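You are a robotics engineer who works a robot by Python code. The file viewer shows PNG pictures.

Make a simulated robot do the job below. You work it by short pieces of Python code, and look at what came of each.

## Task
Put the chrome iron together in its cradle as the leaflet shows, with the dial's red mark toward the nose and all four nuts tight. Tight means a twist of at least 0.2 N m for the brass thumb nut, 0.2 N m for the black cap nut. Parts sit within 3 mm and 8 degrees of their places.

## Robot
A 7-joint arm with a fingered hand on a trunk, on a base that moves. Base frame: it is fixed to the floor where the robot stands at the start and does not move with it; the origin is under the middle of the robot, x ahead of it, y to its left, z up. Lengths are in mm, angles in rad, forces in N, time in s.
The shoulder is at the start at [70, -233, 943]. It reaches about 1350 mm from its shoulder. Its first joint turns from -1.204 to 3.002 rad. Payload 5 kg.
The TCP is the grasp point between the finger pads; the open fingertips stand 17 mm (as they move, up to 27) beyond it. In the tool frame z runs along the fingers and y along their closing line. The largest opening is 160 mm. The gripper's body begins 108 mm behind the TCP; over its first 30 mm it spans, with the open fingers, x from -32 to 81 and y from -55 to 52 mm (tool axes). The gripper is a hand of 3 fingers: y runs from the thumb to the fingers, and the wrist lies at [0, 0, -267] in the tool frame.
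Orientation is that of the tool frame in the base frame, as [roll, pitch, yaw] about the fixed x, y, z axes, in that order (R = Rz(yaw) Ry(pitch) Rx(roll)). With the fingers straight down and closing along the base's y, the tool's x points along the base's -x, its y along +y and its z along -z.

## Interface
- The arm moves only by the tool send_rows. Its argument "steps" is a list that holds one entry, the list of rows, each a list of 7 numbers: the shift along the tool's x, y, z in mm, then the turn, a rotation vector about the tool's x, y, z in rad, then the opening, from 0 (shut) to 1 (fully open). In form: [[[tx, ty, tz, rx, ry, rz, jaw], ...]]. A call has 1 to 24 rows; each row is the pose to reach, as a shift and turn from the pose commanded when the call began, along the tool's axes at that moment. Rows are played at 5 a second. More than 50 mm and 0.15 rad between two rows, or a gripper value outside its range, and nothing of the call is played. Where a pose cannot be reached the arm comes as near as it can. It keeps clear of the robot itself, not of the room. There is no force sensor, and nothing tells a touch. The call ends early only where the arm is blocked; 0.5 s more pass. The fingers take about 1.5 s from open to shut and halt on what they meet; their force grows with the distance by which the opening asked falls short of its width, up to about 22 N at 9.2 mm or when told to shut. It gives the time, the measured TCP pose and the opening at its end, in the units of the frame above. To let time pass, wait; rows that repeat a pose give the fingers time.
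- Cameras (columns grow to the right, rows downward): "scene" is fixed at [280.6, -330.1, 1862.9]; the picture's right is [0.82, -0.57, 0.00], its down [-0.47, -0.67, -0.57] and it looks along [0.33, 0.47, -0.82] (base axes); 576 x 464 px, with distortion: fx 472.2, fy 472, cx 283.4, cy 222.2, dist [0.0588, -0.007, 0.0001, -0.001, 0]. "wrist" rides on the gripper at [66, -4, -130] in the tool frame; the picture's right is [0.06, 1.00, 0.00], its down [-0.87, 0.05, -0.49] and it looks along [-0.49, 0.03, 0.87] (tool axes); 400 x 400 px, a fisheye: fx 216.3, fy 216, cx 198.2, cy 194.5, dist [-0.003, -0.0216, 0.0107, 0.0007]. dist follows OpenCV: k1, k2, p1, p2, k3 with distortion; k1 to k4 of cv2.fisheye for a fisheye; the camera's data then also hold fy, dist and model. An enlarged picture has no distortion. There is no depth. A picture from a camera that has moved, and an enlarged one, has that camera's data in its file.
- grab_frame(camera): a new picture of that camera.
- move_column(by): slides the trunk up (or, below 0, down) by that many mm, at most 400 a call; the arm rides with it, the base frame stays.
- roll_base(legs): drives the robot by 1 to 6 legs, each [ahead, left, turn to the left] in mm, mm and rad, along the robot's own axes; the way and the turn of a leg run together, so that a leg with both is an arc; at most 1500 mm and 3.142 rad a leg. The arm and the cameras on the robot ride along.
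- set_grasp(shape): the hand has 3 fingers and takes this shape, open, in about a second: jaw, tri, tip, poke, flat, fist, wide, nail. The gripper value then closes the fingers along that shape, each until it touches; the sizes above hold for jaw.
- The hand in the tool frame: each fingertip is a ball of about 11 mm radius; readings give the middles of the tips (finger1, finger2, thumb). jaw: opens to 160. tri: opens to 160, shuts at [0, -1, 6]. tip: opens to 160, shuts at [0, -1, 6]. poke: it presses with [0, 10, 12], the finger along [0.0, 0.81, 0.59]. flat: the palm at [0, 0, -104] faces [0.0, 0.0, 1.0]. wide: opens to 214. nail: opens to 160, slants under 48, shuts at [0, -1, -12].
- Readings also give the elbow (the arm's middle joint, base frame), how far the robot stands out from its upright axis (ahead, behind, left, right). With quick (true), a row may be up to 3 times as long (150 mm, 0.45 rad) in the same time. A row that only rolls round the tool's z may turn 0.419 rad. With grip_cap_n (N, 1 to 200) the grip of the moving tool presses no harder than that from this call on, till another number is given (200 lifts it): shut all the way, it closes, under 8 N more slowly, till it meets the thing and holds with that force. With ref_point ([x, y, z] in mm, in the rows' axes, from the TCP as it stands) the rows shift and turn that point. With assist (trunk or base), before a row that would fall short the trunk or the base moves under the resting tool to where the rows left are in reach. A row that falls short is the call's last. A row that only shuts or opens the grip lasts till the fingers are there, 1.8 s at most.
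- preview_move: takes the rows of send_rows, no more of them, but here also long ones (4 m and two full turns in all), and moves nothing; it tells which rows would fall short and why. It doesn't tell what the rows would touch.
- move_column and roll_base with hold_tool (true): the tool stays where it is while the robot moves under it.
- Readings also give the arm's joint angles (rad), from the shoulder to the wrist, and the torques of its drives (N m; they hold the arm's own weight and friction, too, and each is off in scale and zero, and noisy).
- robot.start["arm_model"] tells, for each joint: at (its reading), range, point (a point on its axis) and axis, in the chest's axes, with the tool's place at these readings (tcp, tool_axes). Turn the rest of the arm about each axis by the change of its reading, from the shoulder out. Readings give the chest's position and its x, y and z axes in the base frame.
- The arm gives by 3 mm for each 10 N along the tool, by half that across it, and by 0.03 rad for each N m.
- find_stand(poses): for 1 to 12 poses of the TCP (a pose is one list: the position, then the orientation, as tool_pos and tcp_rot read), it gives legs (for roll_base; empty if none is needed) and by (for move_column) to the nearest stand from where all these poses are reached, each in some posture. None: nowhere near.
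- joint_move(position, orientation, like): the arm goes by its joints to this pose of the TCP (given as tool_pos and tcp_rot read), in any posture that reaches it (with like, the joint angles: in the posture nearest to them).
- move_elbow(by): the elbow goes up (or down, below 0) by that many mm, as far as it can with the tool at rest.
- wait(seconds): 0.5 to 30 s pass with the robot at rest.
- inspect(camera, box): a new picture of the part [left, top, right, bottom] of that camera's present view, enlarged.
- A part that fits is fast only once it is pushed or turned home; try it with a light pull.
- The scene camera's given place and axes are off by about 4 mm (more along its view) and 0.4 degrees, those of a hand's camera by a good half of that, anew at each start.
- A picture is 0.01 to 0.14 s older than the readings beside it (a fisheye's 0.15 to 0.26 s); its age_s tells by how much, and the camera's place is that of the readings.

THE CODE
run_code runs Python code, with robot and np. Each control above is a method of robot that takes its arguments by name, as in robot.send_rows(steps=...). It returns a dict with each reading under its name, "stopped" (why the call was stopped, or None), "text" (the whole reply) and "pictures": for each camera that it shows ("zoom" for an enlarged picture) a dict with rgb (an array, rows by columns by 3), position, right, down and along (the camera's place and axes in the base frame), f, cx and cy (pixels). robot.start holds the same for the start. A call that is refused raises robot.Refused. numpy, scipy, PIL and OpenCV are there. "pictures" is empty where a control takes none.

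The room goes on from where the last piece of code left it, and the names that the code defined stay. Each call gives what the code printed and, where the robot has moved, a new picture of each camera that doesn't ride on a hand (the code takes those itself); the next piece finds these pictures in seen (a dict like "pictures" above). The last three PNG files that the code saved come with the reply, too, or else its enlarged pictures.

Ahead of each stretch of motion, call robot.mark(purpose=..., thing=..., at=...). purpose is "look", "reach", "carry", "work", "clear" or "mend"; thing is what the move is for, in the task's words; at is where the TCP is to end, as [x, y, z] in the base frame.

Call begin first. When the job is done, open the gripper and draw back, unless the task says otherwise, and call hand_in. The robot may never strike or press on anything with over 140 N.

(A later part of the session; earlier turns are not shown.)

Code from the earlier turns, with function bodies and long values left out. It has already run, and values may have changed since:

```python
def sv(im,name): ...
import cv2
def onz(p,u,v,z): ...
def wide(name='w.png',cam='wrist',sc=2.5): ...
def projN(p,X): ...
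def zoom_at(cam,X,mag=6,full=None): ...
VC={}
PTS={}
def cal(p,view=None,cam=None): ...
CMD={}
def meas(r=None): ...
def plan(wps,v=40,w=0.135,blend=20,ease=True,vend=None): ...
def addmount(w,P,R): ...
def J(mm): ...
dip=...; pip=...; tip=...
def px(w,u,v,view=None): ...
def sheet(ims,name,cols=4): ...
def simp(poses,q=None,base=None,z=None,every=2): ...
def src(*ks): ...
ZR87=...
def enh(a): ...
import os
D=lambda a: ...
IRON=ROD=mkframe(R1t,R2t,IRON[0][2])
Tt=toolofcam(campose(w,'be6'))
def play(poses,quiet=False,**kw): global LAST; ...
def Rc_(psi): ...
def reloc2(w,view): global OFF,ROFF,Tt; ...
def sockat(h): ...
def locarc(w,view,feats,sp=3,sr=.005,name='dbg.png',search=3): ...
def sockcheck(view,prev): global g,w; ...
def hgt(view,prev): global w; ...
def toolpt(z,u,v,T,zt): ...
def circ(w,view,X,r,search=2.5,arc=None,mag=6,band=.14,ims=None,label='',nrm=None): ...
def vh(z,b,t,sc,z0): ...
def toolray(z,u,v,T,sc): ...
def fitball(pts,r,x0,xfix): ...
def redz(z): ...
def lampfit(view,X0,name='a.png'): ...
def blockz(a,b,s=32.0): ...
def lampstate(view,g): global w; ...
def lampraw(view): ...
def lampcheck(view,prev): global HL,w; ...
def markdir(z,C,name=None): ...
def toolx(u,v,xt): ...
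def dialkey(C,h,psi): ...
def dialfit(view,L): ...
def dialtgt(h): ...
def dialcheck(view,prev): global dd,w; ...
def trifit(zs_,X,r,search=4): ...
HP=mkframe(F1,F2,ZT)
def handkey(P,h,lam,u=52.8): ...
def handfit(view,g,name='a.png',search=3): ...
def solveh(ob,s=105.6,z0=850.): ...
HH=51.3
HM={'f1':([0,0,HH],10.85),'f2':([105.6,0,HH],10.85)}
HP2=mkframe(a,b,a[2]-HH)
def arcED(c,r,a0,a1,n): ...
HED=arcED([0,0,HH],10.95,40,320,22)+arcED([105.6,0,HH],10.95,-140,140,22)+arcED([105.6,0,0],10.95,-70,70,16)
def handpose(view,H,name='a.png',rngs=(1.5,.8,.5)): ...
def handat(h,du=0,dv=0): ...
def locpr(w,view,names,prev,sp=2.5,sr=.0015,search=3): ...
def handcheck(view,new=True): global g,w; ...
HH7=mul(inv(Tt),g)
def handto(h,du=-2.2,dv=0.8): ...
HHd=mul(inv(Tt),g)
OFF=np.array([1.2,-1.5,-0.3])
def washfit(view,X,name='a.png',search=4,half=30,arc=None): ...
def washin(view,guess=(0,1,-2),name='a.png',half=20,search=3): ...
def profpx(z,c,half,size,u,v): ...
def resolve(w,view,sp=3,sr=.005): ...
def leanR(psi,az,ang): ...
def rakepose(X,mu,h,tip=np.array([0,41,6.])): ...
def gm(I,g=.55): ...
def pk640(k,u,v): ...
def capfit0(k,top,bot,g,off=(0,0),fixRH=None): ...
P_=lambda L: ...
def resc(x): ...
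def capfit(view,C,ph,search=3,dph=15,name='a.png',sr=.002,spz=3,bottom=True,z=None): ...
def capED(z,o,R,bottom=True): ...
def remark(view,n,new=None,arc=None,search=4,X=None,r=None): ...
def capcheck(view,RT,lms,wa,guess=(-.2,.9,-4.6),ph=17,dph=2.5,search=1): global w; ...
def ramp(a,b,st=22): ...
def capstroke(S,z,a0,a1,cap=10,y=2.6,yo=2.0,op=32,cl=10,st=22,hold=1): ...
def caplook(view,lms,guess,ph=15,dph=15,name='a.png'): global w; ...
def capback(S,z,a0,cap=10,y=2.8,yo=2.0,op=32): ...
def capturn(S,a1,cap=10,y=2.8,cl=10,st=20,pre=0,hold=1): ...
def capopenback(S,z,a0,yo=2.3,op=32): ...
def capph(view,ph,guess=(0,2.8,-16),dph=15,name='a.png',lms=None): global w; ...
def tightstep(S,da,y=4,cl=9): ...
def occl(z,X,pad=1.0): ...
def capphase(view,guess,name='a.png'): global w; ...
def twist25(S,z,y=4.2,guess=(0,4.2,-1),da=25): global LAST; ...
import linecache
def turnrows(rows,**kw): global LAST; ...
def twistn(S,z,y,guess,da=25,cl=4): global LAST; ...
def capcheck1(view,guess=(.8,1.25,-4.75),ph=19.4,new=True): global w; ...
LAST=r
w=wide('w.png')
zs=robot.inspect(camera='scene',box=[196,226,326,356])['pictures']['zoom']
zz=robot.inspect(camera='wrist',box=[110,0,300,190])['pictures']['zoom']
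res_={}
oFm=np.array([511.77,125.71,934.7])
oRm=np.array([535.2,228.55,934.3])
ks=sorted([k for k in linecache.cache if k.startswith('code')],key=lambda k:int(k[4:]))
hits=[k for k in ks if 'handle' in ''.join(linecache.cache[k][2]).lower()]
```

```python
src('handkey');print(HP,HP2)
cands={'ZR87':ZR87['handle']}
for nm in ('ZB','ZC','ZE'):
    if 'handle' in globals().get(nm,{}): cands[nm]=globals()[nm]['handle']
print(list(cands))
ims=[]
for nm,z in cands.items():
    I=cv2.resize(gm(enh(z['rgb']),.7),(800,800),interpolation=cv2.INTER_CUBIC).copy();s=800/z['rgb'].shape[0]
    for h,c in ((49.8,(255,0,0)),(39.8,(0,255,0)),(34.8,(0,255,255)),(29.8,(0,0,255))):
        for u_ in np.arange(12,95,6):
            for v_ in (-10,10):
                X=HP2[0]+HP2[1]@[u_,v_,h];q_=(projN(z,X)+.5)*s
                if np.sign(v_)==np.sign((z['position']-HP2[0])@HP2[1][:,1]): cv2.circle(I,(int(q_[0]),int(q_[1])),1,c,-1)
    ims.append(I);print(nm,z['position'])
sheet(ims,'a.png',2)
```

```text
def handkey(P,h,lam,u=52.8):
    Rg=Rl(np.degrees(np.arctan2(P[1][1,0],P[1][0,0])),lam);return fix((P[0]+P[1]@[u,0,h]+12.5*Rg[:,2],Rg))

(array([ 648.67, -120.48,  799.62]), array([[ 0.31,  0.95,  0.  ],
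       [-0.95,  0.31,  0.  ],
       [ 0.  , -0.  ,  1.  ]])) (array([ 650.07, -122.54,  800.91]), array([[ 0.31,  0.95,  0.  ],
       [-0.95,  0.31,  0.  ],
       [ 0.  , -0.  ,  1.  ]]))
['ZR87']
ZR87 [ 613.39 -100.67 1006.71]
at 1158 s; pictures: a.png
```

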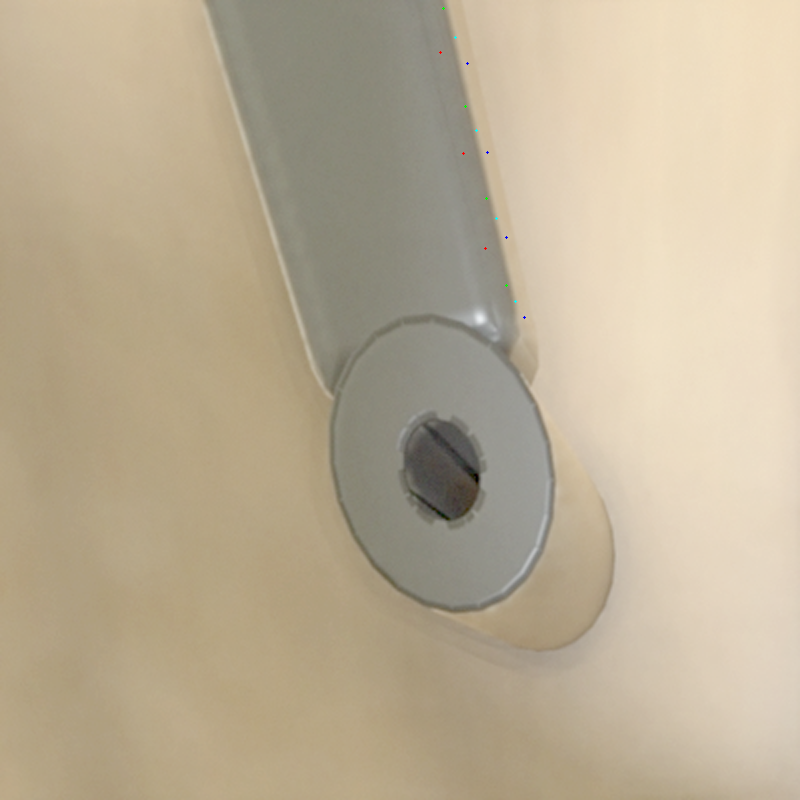

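```python
def capframe(oR,oF_):
    e=(oF_-oR)/np.linalg.norm(oF_-oR);v=np.cross([0,0,1],e);v/=np.linalg.norm(v);return oR,np.stack([e,v,np.cross(e,v)],1)
IM=capframe(oRm,oFm);psiM=np.degrees(np.arctan2(IM[1][1,0],IM[1][0,0]));print(psiM)
G=IM[0]+IM[1]@[44,0,-20.3-15.8-3+5.5];R=D(psiM+0.45);print(G)
robot.mark(purpose='mend',thing='handle of the iron',at=list(map(float,G)))
pg=G-[0.5,-3.2,-0.3]
ps=plan([(np.r_[pg[:2],CMD['p'][2]-3],R,J(44),8),(pg,R,J(38),10)],w=.07)
for p_,R2_,j_ in ps:
    L=[IM[1].T@(p_+OFF+R2_@t-IM[0]) for t in ([15,j_*80+10.8,6],[-15,j_*80+10.8,6],[0,-j_*80-12,5])];print(np.round(L,0).tolist())
simp(ps,None,None,None,0)
```

```text
-102.83460383857076
[525.4  185.53 900.87]
[[51.0, -23.0, -15.0], [22.0, -30.0, -15.0], [24.0, 29.0, -14.0]]
[[54.0, -26.0, -15.0], [25.0, -31.0, -15.0], [30.0, 30.0, -14.0]]
[[57.0, -29.0, -16.0], [27.0, -32.0, -16.0], [36.0, 32.0, -15.0]]
[[59.0, -32.0, -17.0], [29.0, -33.0, -17.0], [42.0, 33.0, -16.0]]
[[60.0, -32.0, -25.0], [30.0, -32.0, -25.0], [44.0, 32.0, -24.0]]
[[59.0, -31.0, -34.0], [29.0, -31.0, -34.0], [44.0, 31.0, -33.0]]
[[59.0, -30.0, -39.0], [29.0, -30.0, -39.0], [44.0, 31.0, -38.0]]
worst {'shelf': 93, 'wall': 258, 'rods': 53, 'table': 139, 'back': 351, 'cover': 82, 'm': 34}
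at 1158 s; pictures: none, as the robot has not moved
```

```python
play(ps+[ps[-1]]*2,grip_cap_n=200);print(LAST['fingertips'],LAST['joint torques'])
def ironpose(view,g,lms=dict(sF2=None,sN2=None),search=3,show=True):
    global w
    w=wide('w.png');addmount(w,*meas());VC[view]=np.zeros(6);locarc(w,view,lms,search=5);os.remove('dbg.png')
    a=np.degrees(np.arctan2(g[1][1,0],g[1][0,0]));out=[]
    for u_,ph,nm in ((0,7.3,'a.png'),(105.5,17.7,'b.png')):
        o,R_,p_=capfit(view,g[0]+g[1]@[u_,0,0],(a+ph)%30,search=search,dph=2.5,name=nm if show else None,sr=.02,spz=4);out.append((o,R_,p_))
    F=capframe(out[0][0],out[1][0]);a=np.degrees(np.arctan2(F[1][1,0],F[1][0,0]))
    print('iron: rear',out[0][0],'front',out[1][0],'dist %.2f'%np.linalg.norm(out[0][0]-out[1][0]),'az %.2f'%a,'phases %.1f %.1f'%((out[0][2]-a)%30,(out[1][2]-a)%30),'TCP in iron',F[1].T@(Tt[0]-F[0]))
    return F,out
IM2,_=ironpose('m2',IM)
```

```text
t 1160.1 pos [527.6, 187.7, 901.2] rot [3.139, 0.0, -1.786] open 38.9 stopped None
  q [ 2.58  0.14 -1.73  2.09 -0.95  0.83  0.41] elbow [321.9, -205.9, 1370.9] base [76.7, 188.7, -0.376] chest z 898.6 shelf: 226.0 141.0 138.0
  err [ 2.7  -1.03  0.03] [0.03 0.15 0.05] {'shelf': 94, 'wall': 262, 'rods': 55, 'table': 140, 'back': 356, 'cover': 83}
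[[15.1, 29.8, 5.7], [-14.2, 29.3, 5.7], [-0.6, -30.9, 4.6]] [30.3, 9.9, 11.5, -14.13, 0.1, -0.13, -0.17]
loc ['sF2', 'sN2'] res [0.2 0.2] corr [-1.89 -0.42 -0.5 ] [-0.   -0.12 -0.54] sd [1.34 0.9  0.94]
true-cmd [ 1.37 -3.12 -1.42] [ 0.13 -0.01 -0.52]
edges 40 inl 40 circ [] sd [0.08 0.15 0.17] [0.48 0.47 0.88]
cap top [535.05 228.31 934.13] in tool [-43.66   0.98 -34.29] bottom [534.98 228.24 918.21] phase 24.5 tilt [0.25 0.24]
edges 48 inl 44 circ [] sd [0.04 0.04 0.14] [1.07 1.08 0.63]
cap top [511.38 125.38 934.81] in tool [ 61.95   1.07 -35.2 ] bottom [511.52 125.41 918.89] phase 5.0 tilt [-0.5  -0.09]
iron: rear [535.05 228.31 934.13] front [511.38 125.38 934.81] dist 105.61 az -102.95 phases 7.5 17.9 TCP in iron [ 43.36   1.01 -34.66]
at 1160 s; pictures: scene, w.png, a.png, b.png
```

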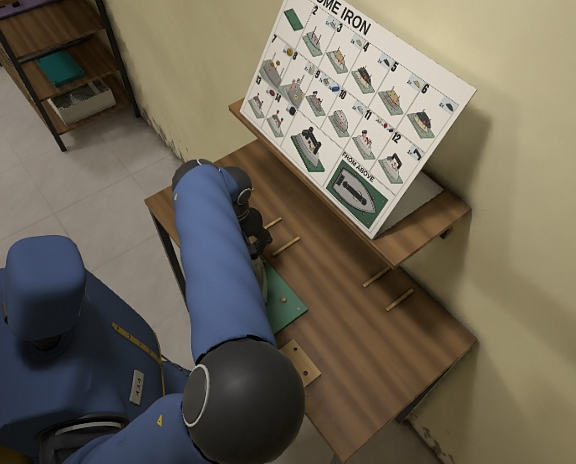

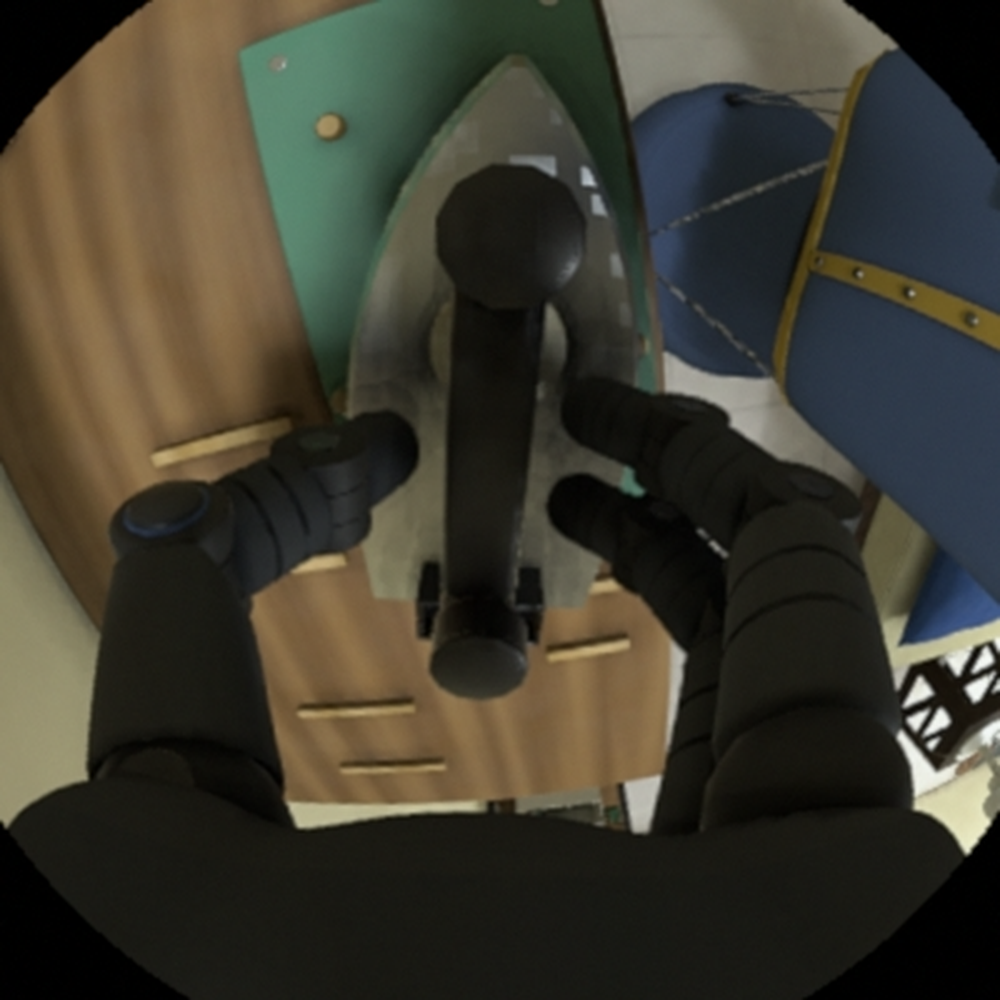

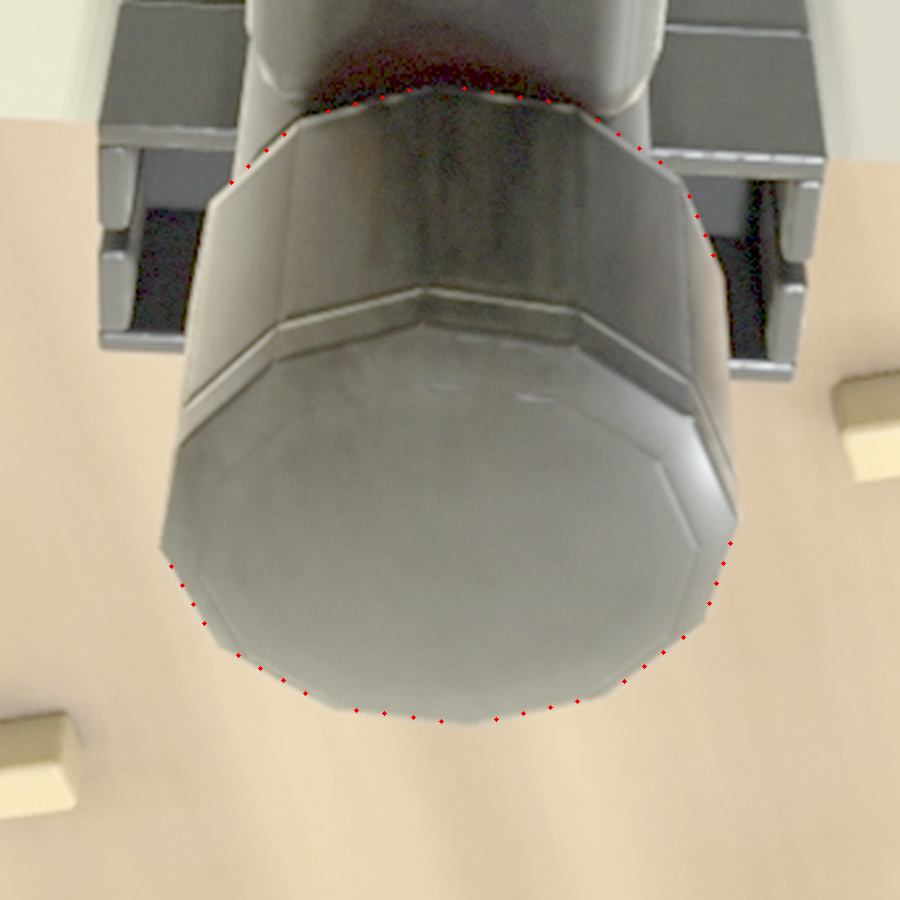

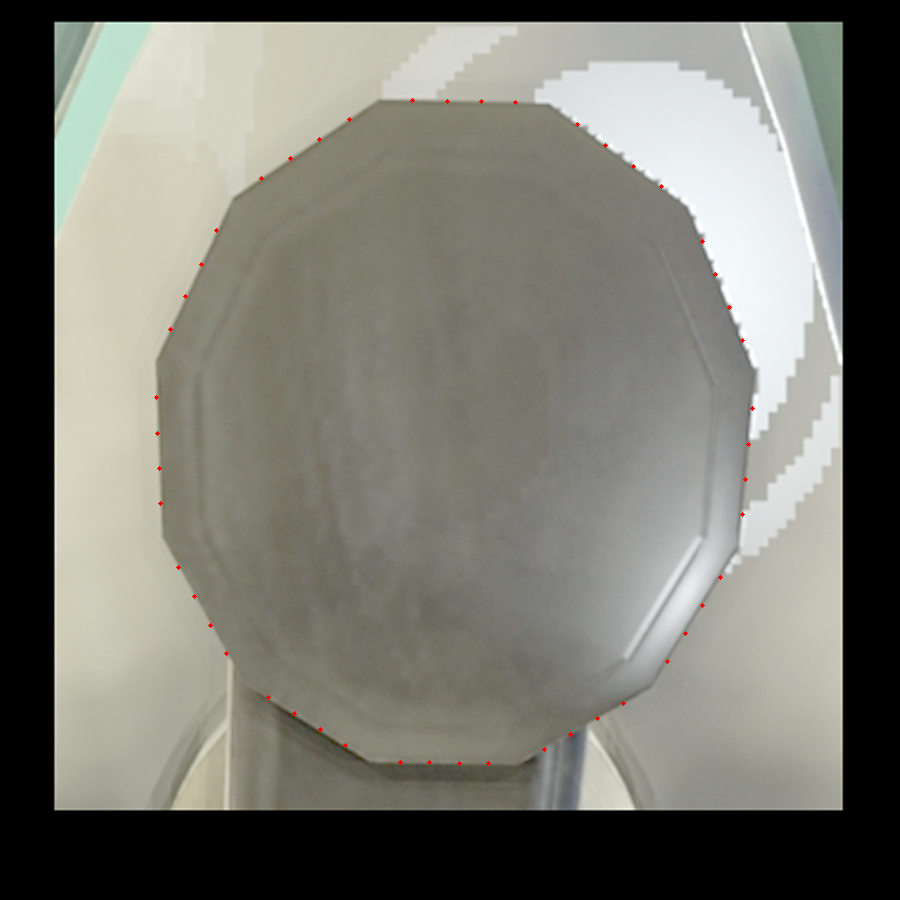

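```python
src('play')
w=wide('w.png')
z=robot.inspect(camera='scene',box=[196,216,316,328])
sv(z['pictures']['zoom']['rgb'],'s.png')
print(LAST['fingertips'],LAST['tool_pos'],IM2)
```

```text
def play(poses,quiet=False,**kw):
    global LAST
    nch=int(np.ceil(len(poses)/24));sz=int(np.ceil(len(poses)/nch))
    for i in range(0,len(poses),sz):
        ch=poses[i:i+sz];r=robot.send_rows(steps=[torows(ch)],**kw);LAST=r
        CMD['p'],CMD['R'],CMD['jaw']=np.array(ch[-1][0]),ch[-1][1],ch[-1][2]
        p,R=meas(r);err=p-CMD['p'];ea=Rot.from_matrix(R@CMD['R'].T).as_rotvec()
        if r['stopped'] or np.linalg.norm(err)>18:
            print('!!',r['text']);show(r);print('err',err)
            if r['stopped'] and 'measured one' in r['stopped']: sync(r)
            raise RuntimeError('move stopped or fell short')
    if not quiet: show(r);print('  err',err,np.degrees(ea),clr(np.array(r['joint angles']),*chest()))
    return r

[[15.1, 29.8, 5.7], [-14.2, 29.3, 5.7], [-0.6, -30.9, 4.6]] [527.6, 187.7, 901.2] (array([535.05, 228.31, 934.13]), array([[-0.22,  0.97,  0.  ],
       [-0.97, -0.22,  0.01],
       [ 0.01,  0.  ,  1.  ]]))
at 1160 s; pictures: w.png, s.png
```

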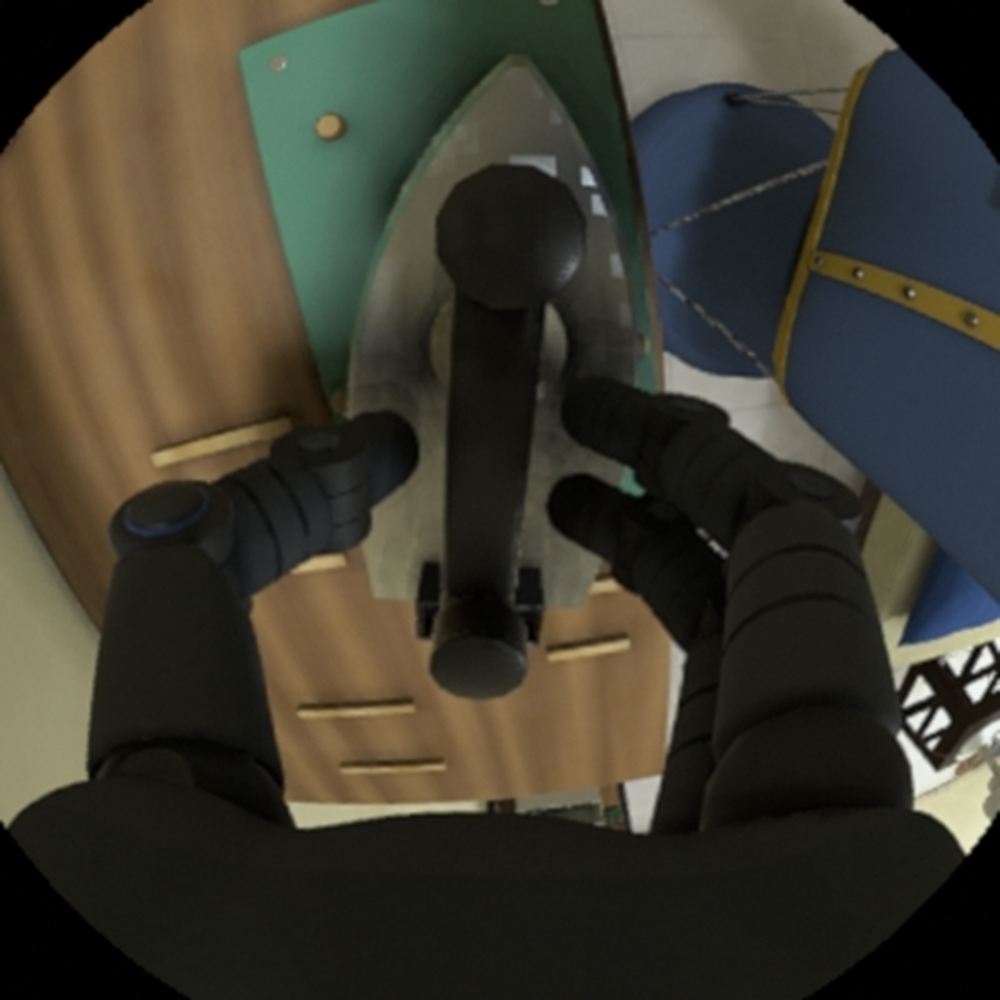

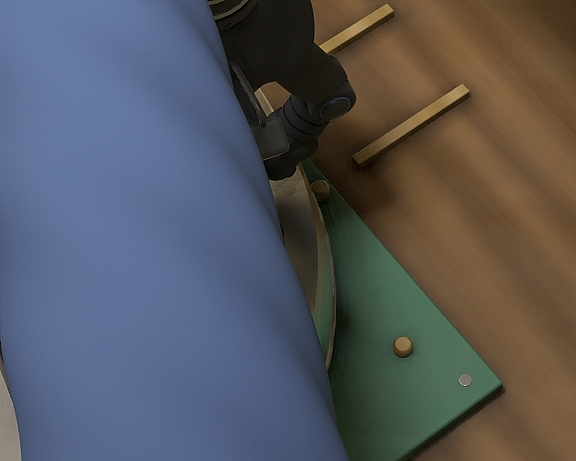

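```python
robot.mark(purpose='mend',thing='handle of the iron',at=[524,189,901])
p=CMD['p']+CMD['R']@[0,0.9,0];R=CMD['R']
r=play([(p,R,J(o)) for o in (30,23,18,13,8,6,6,6)],grip_cap_n=200)
print(r['fingertips'],r['joint torques'])
F,out=ironpose('m3',IM2)
sv(w['rgb'],'w.png')
```

```text
t 1163.5 pos [525.7, 188.1, 911.5] rot [3.137, 0.004, -1.785] open 20.7 stopped None
  q [ 2.58  0.14 -1.73  2.08 -0.96  0.85  0.41] elbow [317.5, -202.4, 1374.1] base [76.7, 188.7, -0.376] chest z 899.7 shelf: 230.0 142.0 137.0
  err [ 1.68 -0.82 10.33] [0.28 0.21 0.11] {'shelf': 96, 'wall': 261, 'rods': 61, 'table': 150, 'back': 354, 'cover': 94}
[[15.1, 18.6, 4.7], [-15.1, 18.1, 5.3], [0.6, -14.7, 1.4]] [19.87, 0.51, 4.36, -3.6, 0.16, -0.26, -0.12]
loc ['sF2', 'sN2'] res [0.2 0.1] corr [-2.39 -2.57 -0.22] [-0.08 -0.07 -0.53] sd [1.38 0.95 0.98]
true-cmd [ 1.18 -2.75  9.37] [ 0.39 -0.09 -0.4 ]
edges 40 inl 40 circ [] sd [0.08 0.16 0.18] [0.53 0.46 0.86]
cap top [532.64 230.47 934.36] in tool [-45.01   2.55 -23.52] bottom [532.53 230.41 918.44] phase 24.5 tilt [0.38 0.21]
edges 39 inl 36 circ [] sd [0.04 0.03 0.19] [1.05 1.03 0.7 ]
cap top [509.1  129.59 934.8 ] in tool [ 58.56   3.18 -24.67] bottom [509.15 129.56 918.88] phase 4.9 tilt [-0.2   0.13]
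iron: rear [532.64 230.47 934.36] front [509.1  129.59 934.8 ] dist 103.59 az -103.14 phases 7.7 18.0 TCP in iron [ 44.73   2.83 -24.02]
at 1166 s; pictures: scene, a.png, b.png, w.png
```

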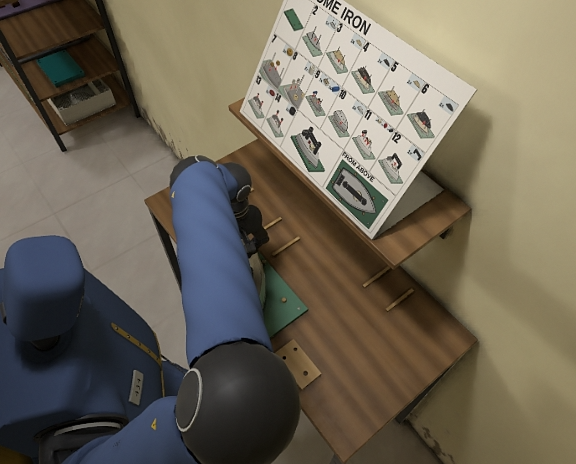

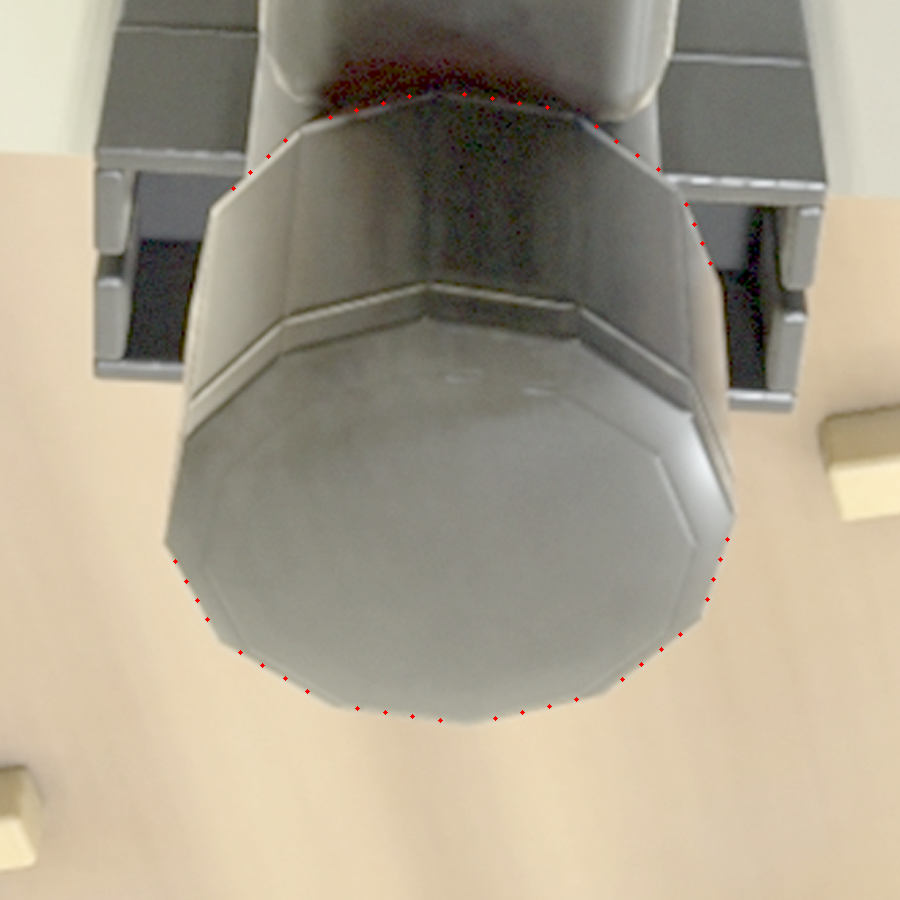

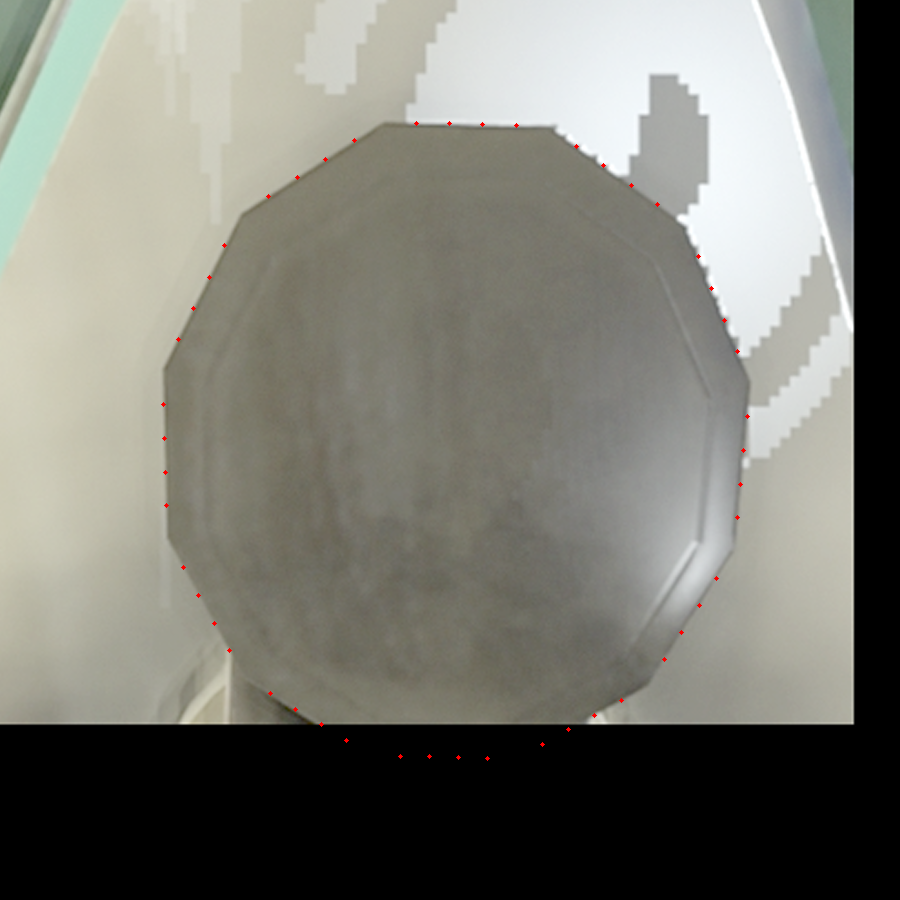

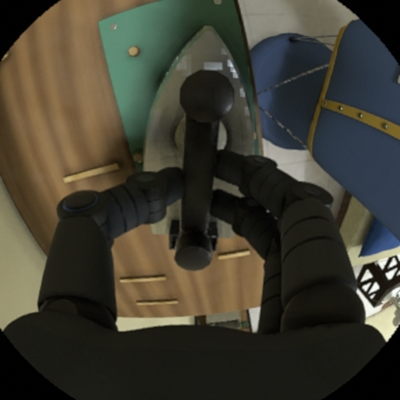

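```python
IM3=F
p0=CMD['p'].copy();R=CMD['R']
r=play([(p0+[0,0,dz],R,J(6)) for dz in (3,7,11,14,17,19,19,19)])
print(r['fingertips'],r['joint torques'])
F,out=ironpose('m4',IM3,show=False)
sv(w['rgb'],'w.png')
```

```text
t 1169.9 pos [527.2, 186.8, 926.6] rot [3.141, 0.004, -1.786] open 11.3 stopped None
  q [ 2.6   0.15 -1.72  2.06 -0.97  0.88  0.39] elbow [307.1, -203.9, 1376.8] base [76.7, 188.7, -0.376] chest z 899.5 shelf: 239.0 148.0 138.0
  err [ 3.18 -2.12  6.43] [ 0.23 -0.02  0.05] {'shelf': 100, 'wall': 262, 'rods': 71, 'table': 167, 'back': 352, 'cover': 110}
[[15.0, 10.9, 3.2], [-15.2, 10.7, 4.3], [0.2, -10.1, 1.9]] [22.46, 2.95, 6.15, -6.5, 0.22, 0.03, -0.18]
loc ['sF2', 'sN2'] res [0.3 0.2] corr [-1.15 -1.26 -0.07] [-0.04 -0.18 -0.68] sd [1.55 1.01 1.03]
true-cmd [ 1.76 -1.94  6.51] [ 0.09 -0.21 -0.54]
edges 6 inl 5 circ [] sd [0.33 1.96 3.04] [1.14 1.14 2.54]
cap top [530.81 232.56 934.43] in tool [-45.56   5.26  -7.67] bottom [530.81 232.56 918.51] phase 14.9 tilt [-0.   -0.01]
edges 12 inl 9 circ [] sd [0.1  0.08 0.55] [1.14 1.13 1.52]
cap top [507.19 130.3  938.13] in tool [ 59.38   5.4  -11.62] bottom [507.26 130.27 922.21] phase 1.4 tilt [-0.27  0.09]
iron: rear [530.81 232.56 934.43] front [507.19 130.3  938.13] dist 105.01 az -103.01 phases 27.9 14.5 TCP in iron [45.24  5.35 -9.36]
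at 1171 s; pictures: scene, w.png
```

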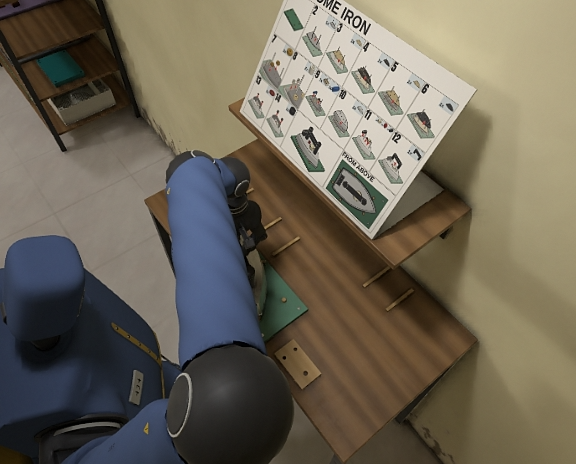

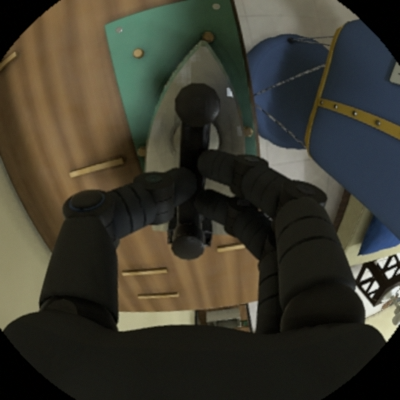

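```python
z=robot.inspect(camera='scene',box=[216,190,296,270])
sv(gm(z['pictures']['zoom']['rgb'],.6),'s.png')
z2=robot.inspect(camera='wrist',box=[60,110,340,300])
sv(gm(z2['pictures']['zoom']['rgb'],.5),'z.png')
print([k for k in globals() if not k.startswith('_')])
```

```text
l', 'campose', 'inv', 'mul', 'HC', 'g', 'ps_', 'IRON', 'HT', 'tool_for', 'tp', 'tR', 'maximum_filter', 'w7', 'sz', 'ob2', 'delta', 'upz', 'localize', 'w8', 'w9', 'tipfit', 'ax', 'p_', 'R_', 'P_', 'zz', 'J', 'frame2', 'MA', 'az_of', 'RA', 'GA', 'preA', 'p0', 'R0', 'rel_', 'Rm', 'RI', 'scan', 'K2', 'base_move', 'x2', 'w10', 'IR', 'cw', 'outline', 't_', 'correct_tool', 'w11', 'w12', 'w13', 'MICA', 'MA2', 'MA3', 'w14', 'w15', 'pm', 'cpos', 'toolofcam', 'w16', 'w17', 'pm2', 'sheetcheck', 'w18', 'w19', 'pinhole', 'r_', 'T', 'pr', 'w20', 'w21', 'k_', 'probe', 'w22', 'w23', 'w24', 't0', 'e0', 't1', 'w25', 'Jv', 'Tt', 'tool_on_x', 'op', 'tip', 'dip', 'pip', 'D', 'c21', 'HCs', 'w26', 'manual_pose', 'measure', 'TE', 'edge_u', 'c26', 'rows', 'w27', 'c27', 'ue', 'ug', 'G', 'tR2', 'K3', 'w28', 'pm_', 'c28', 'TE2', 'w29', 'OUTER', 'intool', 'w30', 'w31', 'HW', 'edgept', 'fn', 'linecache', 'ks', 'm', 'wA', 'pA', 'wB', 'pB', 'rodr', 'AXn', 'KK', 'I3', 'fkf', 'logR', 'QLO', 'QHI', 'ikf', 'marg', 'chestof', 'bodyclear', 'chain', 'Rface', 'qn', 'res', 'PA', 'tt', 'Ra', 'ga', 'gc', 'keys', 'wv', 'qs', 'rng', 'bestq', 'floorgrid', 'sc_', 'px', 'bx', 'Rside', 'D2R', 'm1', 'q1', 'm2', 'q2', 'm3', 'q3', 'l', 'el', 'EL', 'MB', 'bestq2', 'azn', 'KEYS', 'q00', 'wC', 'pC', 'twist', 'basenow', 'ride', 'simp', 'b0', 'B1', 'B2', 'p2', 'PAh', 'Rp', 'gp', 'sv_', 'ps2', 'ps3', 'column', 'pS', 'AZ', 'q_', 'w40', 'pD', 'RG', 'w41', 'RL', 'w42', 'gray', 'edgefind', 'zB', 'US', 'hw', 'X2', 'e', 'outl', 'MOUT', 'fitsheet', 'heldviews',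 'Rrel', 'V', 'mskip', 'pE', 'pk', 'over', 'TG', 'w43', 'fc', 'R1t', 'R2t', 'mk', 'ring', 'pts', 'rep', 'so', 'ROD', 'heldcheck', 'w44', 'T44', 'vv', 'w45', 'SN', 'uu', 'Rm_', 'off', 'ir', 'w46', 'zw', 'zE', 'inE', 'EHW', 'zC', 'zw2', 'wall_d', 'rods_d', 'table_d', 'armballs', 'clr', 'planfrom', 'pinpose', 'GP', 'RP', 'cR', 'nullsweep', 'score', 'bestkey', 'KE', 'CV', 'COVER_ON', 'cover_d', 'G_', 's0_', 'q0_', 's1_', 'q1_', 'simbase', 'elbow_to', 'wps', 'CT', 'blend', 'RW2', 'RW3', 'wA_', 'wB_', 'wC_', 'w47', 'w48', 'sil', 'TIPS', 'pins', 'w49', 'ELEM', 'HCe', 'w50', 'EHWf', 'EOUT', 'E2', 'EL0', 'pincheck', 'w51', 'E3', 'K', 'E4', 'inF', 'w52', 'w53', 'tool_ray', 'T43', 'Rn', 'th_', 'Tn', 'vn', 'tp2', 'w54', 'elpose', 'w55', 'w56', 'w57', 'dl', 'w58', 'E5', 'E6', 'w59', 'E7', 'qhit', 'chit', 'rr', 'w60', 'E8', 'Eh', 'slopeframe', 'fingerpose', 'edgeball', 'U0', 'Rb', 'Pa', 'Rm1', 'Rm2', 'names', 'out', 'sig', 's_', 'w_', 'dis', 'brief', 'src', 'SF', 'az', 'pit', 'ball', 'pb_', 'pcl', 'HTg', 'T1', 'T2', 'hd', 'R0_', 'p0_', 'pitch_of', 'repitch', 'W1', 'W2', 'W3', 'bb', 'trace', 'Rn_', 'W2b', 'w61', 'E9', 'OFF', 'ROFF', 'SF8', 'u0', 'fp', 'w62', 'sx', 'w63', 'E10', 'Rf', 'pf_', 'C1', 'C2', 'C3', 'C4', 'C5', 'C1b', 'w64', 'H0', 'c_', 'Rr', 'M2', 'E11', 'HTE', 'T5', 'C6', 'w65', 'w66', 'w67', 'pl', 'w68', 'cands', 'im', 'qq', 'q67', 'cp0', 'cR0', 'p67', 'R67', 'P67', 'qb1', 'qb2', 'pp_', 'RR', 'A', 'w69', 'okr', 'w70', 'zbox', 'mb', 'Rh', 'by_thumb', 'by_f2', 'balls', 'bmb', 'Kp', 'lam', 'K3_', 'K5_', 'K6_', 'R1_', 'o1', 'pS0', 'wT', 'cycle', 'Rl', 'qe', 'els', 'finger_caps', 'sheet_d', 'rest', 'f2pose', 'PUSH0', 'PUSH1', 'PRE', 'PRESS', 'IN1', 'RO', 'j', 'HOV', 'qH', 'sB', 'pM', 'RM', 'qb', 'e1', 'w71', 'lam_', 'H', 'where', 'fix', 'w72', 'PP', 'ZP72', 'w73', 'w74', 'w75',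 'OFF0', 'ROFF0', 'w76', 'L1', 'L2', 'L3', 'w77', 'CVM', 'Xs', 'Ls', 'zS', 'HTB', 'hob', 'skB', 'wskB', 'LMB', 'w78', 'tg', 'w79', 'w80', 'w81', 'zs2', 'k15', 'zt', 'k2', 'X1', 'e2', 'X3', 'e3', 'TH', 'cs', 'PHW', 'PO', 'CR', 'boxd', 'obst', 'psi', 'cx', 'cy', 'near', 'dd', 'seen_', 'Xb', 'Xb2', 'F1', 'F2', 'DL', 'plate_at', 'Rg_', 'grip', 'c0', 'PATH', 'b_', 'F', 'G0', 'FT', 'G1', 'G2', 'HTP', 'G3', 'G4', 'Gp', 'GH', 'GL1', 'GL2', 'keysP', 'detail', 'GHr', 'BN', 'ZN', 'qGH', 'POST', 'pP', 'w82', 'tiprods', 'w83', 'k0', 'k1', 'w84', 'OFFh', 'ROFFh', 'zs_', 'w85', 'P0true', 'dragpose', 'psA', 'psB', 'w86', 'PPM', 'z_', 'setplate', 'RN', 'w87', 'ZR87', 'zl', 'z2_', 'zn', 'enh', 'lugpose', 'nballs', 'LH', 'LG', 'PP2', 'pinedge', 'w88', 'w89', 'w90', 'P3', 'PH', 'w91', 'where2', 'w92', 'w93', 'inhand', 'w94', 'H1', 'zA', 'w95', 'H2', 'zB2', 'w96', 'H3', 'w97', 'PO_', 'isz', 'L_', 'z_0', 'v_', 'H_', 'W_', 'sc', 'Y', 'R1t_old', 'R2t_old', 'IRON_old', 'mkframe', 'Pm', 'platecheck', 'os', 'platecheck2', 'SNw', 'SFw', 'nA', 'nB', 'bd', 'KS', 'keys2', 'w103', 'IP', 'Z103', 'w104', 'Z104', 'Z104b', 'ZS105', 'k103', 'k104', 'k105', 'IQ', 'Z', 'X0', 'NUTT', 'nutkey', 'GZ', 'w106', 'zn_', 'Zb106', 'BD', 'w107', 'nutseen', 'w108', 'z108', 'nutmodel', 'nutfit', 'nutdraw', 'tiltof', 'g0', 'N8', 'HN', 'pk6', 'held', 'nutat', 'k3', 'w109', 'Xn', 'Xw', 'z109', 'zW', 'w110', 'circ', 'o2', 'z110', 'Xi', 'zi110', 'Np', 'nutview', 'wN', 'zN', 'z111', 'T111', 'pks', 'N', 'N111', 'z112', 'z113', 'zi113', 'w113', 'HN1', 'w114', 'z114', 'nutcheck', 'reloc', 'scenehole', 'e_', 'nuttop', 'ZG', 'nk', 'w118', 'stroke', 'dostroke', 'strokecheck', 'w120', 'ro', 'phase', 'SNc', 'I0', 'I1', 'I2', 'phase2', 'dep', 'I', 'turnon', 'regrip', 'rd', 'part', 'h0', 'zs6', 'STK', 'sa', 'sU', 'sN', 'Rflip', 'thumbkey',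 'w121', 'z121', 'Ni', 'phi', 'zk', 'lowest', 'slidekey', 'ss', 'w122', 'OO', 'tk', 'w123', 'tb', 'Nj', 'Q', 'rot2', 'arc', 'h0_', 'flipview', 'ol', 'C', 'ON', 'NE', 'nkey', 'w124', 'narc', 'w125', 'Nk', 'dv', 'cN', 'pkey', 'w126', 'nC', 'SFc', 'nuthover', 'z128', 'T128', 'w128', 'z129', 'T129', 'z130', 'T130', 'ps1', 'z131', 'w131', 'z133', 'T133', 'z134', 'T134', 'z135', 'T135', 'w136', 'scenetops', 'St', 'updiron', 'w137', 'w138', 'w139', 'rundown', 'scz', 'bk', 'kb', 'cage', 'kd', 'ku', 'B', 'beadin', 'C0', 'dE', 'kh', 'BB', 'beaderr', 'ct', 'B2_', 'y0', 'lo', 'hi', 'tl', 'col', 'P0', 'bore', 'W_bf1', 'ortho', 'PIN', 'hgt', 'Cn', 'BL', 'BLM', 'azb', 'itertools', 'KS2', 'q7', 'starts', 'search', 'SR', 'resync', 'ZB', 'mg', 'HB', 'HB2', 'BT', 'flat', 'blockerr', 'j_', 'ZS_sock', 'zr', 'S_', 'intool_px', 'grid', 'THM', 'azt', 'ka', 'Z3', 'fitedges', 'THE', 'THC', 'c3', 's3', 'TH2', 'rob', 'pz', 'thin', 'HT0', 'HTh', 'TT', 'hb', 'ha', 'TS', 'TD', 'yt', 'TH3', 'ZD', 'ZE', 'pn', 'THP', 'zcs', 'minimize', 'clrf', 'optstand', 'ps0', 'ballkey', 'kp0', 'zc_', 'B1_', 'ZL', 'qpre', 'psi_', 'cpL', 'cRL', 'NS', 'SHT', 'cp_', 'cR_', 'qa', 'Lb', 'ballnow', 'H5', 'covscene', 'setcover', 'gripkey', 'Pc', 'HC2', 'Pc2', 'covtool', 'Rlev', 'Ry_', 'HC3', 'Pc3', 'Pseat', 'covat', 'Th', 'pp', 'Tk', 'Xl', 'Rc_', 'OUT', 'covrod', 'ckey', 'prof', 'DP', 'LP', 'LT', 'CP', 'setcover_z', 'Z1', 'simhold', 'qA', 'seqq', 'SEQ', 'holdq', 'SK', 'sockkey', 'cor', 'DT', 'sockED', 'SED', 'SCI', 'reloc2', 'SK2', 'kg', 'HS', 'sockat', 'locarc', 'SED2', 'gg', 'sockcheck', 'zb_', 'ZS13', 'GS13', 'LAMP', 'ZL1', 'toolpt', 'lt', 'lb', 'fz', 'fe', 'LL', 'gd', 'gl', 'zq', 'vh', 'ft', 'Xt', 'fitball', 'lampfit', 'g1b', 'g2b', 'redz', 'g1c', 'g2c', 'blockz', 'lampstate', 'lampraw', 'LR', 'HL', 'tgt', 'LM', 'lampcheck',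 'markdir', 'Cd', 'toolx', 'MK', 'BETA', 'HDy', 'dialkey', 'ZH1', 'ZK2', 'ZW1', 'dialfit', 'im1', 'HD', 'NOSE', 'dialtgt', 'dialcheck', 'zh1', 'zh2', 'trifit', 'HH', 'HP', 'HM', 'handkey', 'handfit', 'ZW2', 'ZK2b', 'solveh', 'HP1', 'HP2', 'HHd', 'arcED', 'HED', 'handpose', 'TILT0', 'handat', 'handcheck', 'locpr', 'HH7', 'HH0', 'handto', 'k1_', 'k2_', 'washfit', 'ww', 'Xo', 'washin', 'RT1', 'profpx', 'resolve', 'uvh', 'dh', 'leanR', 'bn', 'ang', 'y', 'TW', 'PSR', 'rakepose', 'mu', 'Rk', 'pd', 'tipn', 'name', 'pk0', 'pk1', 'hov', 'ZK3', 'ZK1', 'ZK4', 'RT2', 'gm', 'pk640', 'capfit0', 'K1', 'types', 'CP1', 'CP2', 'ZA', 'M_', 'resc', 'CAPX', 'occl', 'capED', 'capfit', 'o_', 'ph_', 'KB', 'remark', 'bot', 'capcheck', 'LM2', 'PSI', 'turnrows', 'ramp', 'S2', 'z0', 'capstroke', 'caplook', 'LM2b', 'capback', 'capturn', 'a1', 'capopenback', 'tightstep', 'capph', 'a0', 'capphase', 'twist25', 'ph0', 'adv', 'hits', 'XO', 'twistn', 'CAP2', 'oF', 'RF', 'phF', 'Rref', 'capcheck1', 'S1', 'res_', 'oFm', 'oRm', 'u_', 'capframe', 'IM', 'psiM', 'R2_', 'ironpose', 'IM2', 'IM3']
at 1174 s; pictures: s.png, z.png
```

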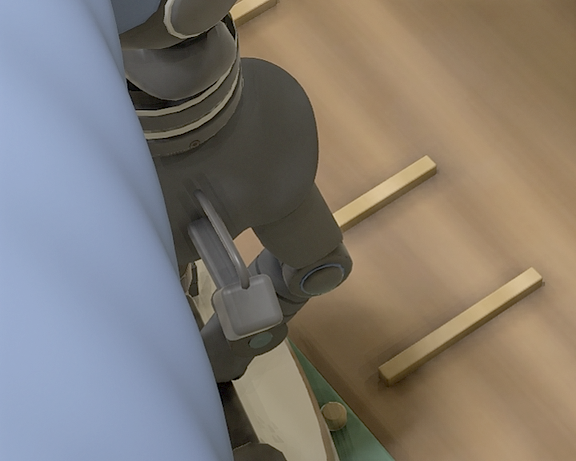

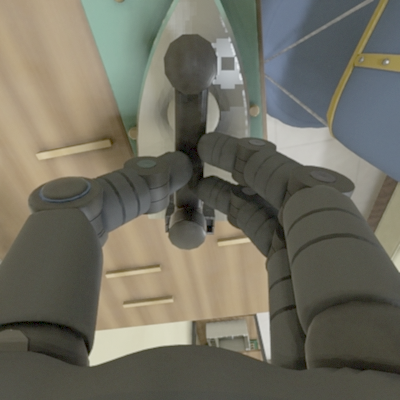

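```python
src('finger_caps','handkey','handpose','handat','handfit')
print('tip',tip,'dip',dip,'pip',pip)
print('HH',HH,'HP',HP,'HM',HM,'HHd',HHd,'HH7',HH7)
print(len(HED));print(np.array([e[0] for e in HED]).round(1))
print(LAST['text'])
```

```text
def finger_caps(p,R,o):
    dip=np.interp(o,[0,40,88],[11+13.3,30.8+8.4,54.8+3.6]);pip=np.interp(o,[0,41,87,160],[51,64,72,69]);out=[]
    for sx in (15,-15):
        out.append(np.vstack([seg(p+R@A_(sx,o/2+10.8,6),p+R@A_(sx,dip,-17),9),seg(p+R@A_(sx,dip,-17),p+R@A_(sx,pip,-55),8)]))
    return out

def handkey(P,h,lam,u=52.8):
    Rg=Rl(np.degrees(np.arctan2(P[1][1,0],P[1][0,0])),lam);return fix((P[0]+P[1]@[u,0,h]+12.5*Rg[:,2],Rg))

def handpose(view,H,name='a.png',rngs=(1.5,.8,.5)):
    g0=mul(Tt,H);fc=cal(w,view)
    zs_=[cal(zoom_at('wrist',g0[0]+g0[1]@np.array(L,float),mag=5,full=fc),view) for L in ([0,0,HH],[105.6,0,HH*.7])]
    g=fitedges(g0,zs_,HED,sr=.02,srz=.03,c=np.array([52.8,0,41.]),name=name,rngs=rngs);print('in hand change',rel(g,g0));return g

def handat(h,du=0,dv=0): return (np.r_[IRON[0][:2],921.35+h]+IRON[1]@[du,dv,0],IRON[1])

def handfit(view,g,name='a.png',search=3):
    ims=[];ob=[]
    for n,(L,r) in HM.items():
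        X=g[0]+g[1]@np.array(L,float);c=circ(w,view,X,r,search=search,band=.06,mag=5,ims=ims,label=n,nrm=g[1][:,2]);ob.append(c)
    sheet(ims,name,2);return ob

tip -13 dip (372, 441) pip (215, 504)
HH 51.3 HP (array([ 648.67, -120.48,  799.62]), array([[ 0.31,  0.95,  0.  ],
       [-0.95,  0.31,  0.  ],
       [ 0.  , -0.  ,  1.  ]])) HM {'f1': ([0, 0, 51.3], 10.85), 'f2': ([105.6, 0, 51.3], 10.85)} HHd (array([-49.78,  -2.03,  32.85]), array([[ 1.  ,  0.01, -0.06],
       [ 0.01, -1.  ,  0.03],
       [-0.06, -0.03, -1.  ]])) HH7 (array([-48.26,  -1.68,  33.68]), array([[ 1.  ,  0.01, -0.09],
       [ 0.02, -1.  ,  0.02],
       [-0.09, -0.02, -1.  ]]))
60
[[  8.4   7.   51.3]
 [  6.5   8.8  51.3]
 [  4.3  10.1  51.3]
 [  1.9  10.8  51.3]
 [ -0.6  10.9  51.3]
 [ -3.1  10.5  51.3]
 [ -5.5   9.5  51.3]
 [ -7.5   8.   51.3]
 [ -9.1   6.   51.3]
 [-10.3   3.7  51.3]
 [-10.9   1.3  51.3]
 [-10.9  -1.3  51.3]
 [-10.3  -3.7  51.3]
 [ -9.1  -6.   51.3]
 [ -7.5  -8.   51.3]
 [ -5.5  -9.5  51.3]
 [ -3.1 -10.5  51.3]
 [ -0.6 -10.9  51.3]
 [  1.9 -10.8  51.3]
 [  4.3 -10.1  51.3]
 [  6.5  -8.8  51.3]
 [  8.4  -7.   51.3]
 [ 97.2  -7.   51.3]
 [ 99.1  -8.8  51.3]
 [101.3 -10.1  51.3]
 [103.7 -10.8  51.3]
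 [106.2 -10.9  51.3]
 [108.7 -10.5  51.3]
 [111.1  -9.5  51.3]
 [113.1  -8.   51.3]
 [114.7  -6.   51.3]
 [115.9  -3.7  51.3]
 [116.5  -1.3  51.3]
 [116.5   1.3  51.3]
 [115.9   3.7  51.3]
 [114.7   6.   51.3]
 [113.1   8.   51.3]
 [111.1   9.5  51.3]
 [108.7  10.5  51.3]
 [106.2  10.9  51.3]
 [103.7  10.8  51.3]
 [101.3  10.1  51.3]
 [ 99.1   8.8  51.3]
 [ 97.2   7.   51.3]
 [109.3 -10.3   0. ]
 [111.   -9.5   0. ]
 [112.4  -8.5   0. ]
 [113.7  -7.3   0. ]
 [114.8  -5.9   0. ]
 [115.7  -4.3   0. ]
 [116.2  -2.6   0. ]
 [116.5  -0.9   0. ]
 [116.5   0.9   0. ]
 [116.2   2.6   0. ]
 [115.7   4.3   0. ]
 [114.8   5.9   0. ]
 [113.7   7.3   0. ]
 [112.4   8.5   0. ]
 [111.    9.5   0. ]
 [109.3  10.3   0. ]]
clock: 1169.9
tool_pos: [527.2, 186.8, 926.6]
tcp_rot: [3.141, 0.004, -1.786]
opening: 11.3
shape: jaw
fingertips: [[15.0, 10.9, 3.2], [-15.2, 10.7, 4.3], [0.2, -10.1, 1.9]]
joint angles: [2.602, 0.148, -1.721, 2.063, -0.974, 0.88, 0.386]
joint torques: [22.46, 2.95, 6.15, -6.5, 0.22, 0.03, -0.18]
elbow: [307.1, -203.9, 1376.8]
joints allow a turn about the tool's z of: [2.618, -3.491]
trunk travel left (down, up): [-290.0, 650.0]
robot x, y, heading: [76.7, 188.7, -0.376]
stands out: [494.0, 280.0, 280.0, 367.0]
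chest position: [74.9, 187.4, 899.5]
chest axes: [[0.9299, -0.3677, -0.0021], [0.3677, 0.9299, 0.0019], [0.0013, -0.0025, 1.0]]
at 1174 s; pictures: none, as the robot has not moved
```

```python
a=robot.inspect(camera='wrist',box=[115,150,205,240])['pictures']['zoom']['rgb']
b=robot.inspect(camera='wrist',box=[185,135,285,235])['pictures']['zoom']['rgb']
c=robot.inspect(camera='scene',box=[280,115,340,180])['pictures']['zoom']['rgb']
sv(cv2.resize(gm(enh(a),.5),(900,900),interpolation=cv2.INTER_CUBIC),'a.png');sv(cv2.resize(gm(enh(b),.5),(900,900),interpolation=cv2.INTER_CUBIC),'b.png');sv(cv2.resize(gm(c,.6),None,fx=2,fy=2,interpolation=cv2.INTER_CUBIC),'c.png')
```

```text
at 1176 s; pictures: a.png, b.png, c.png
```

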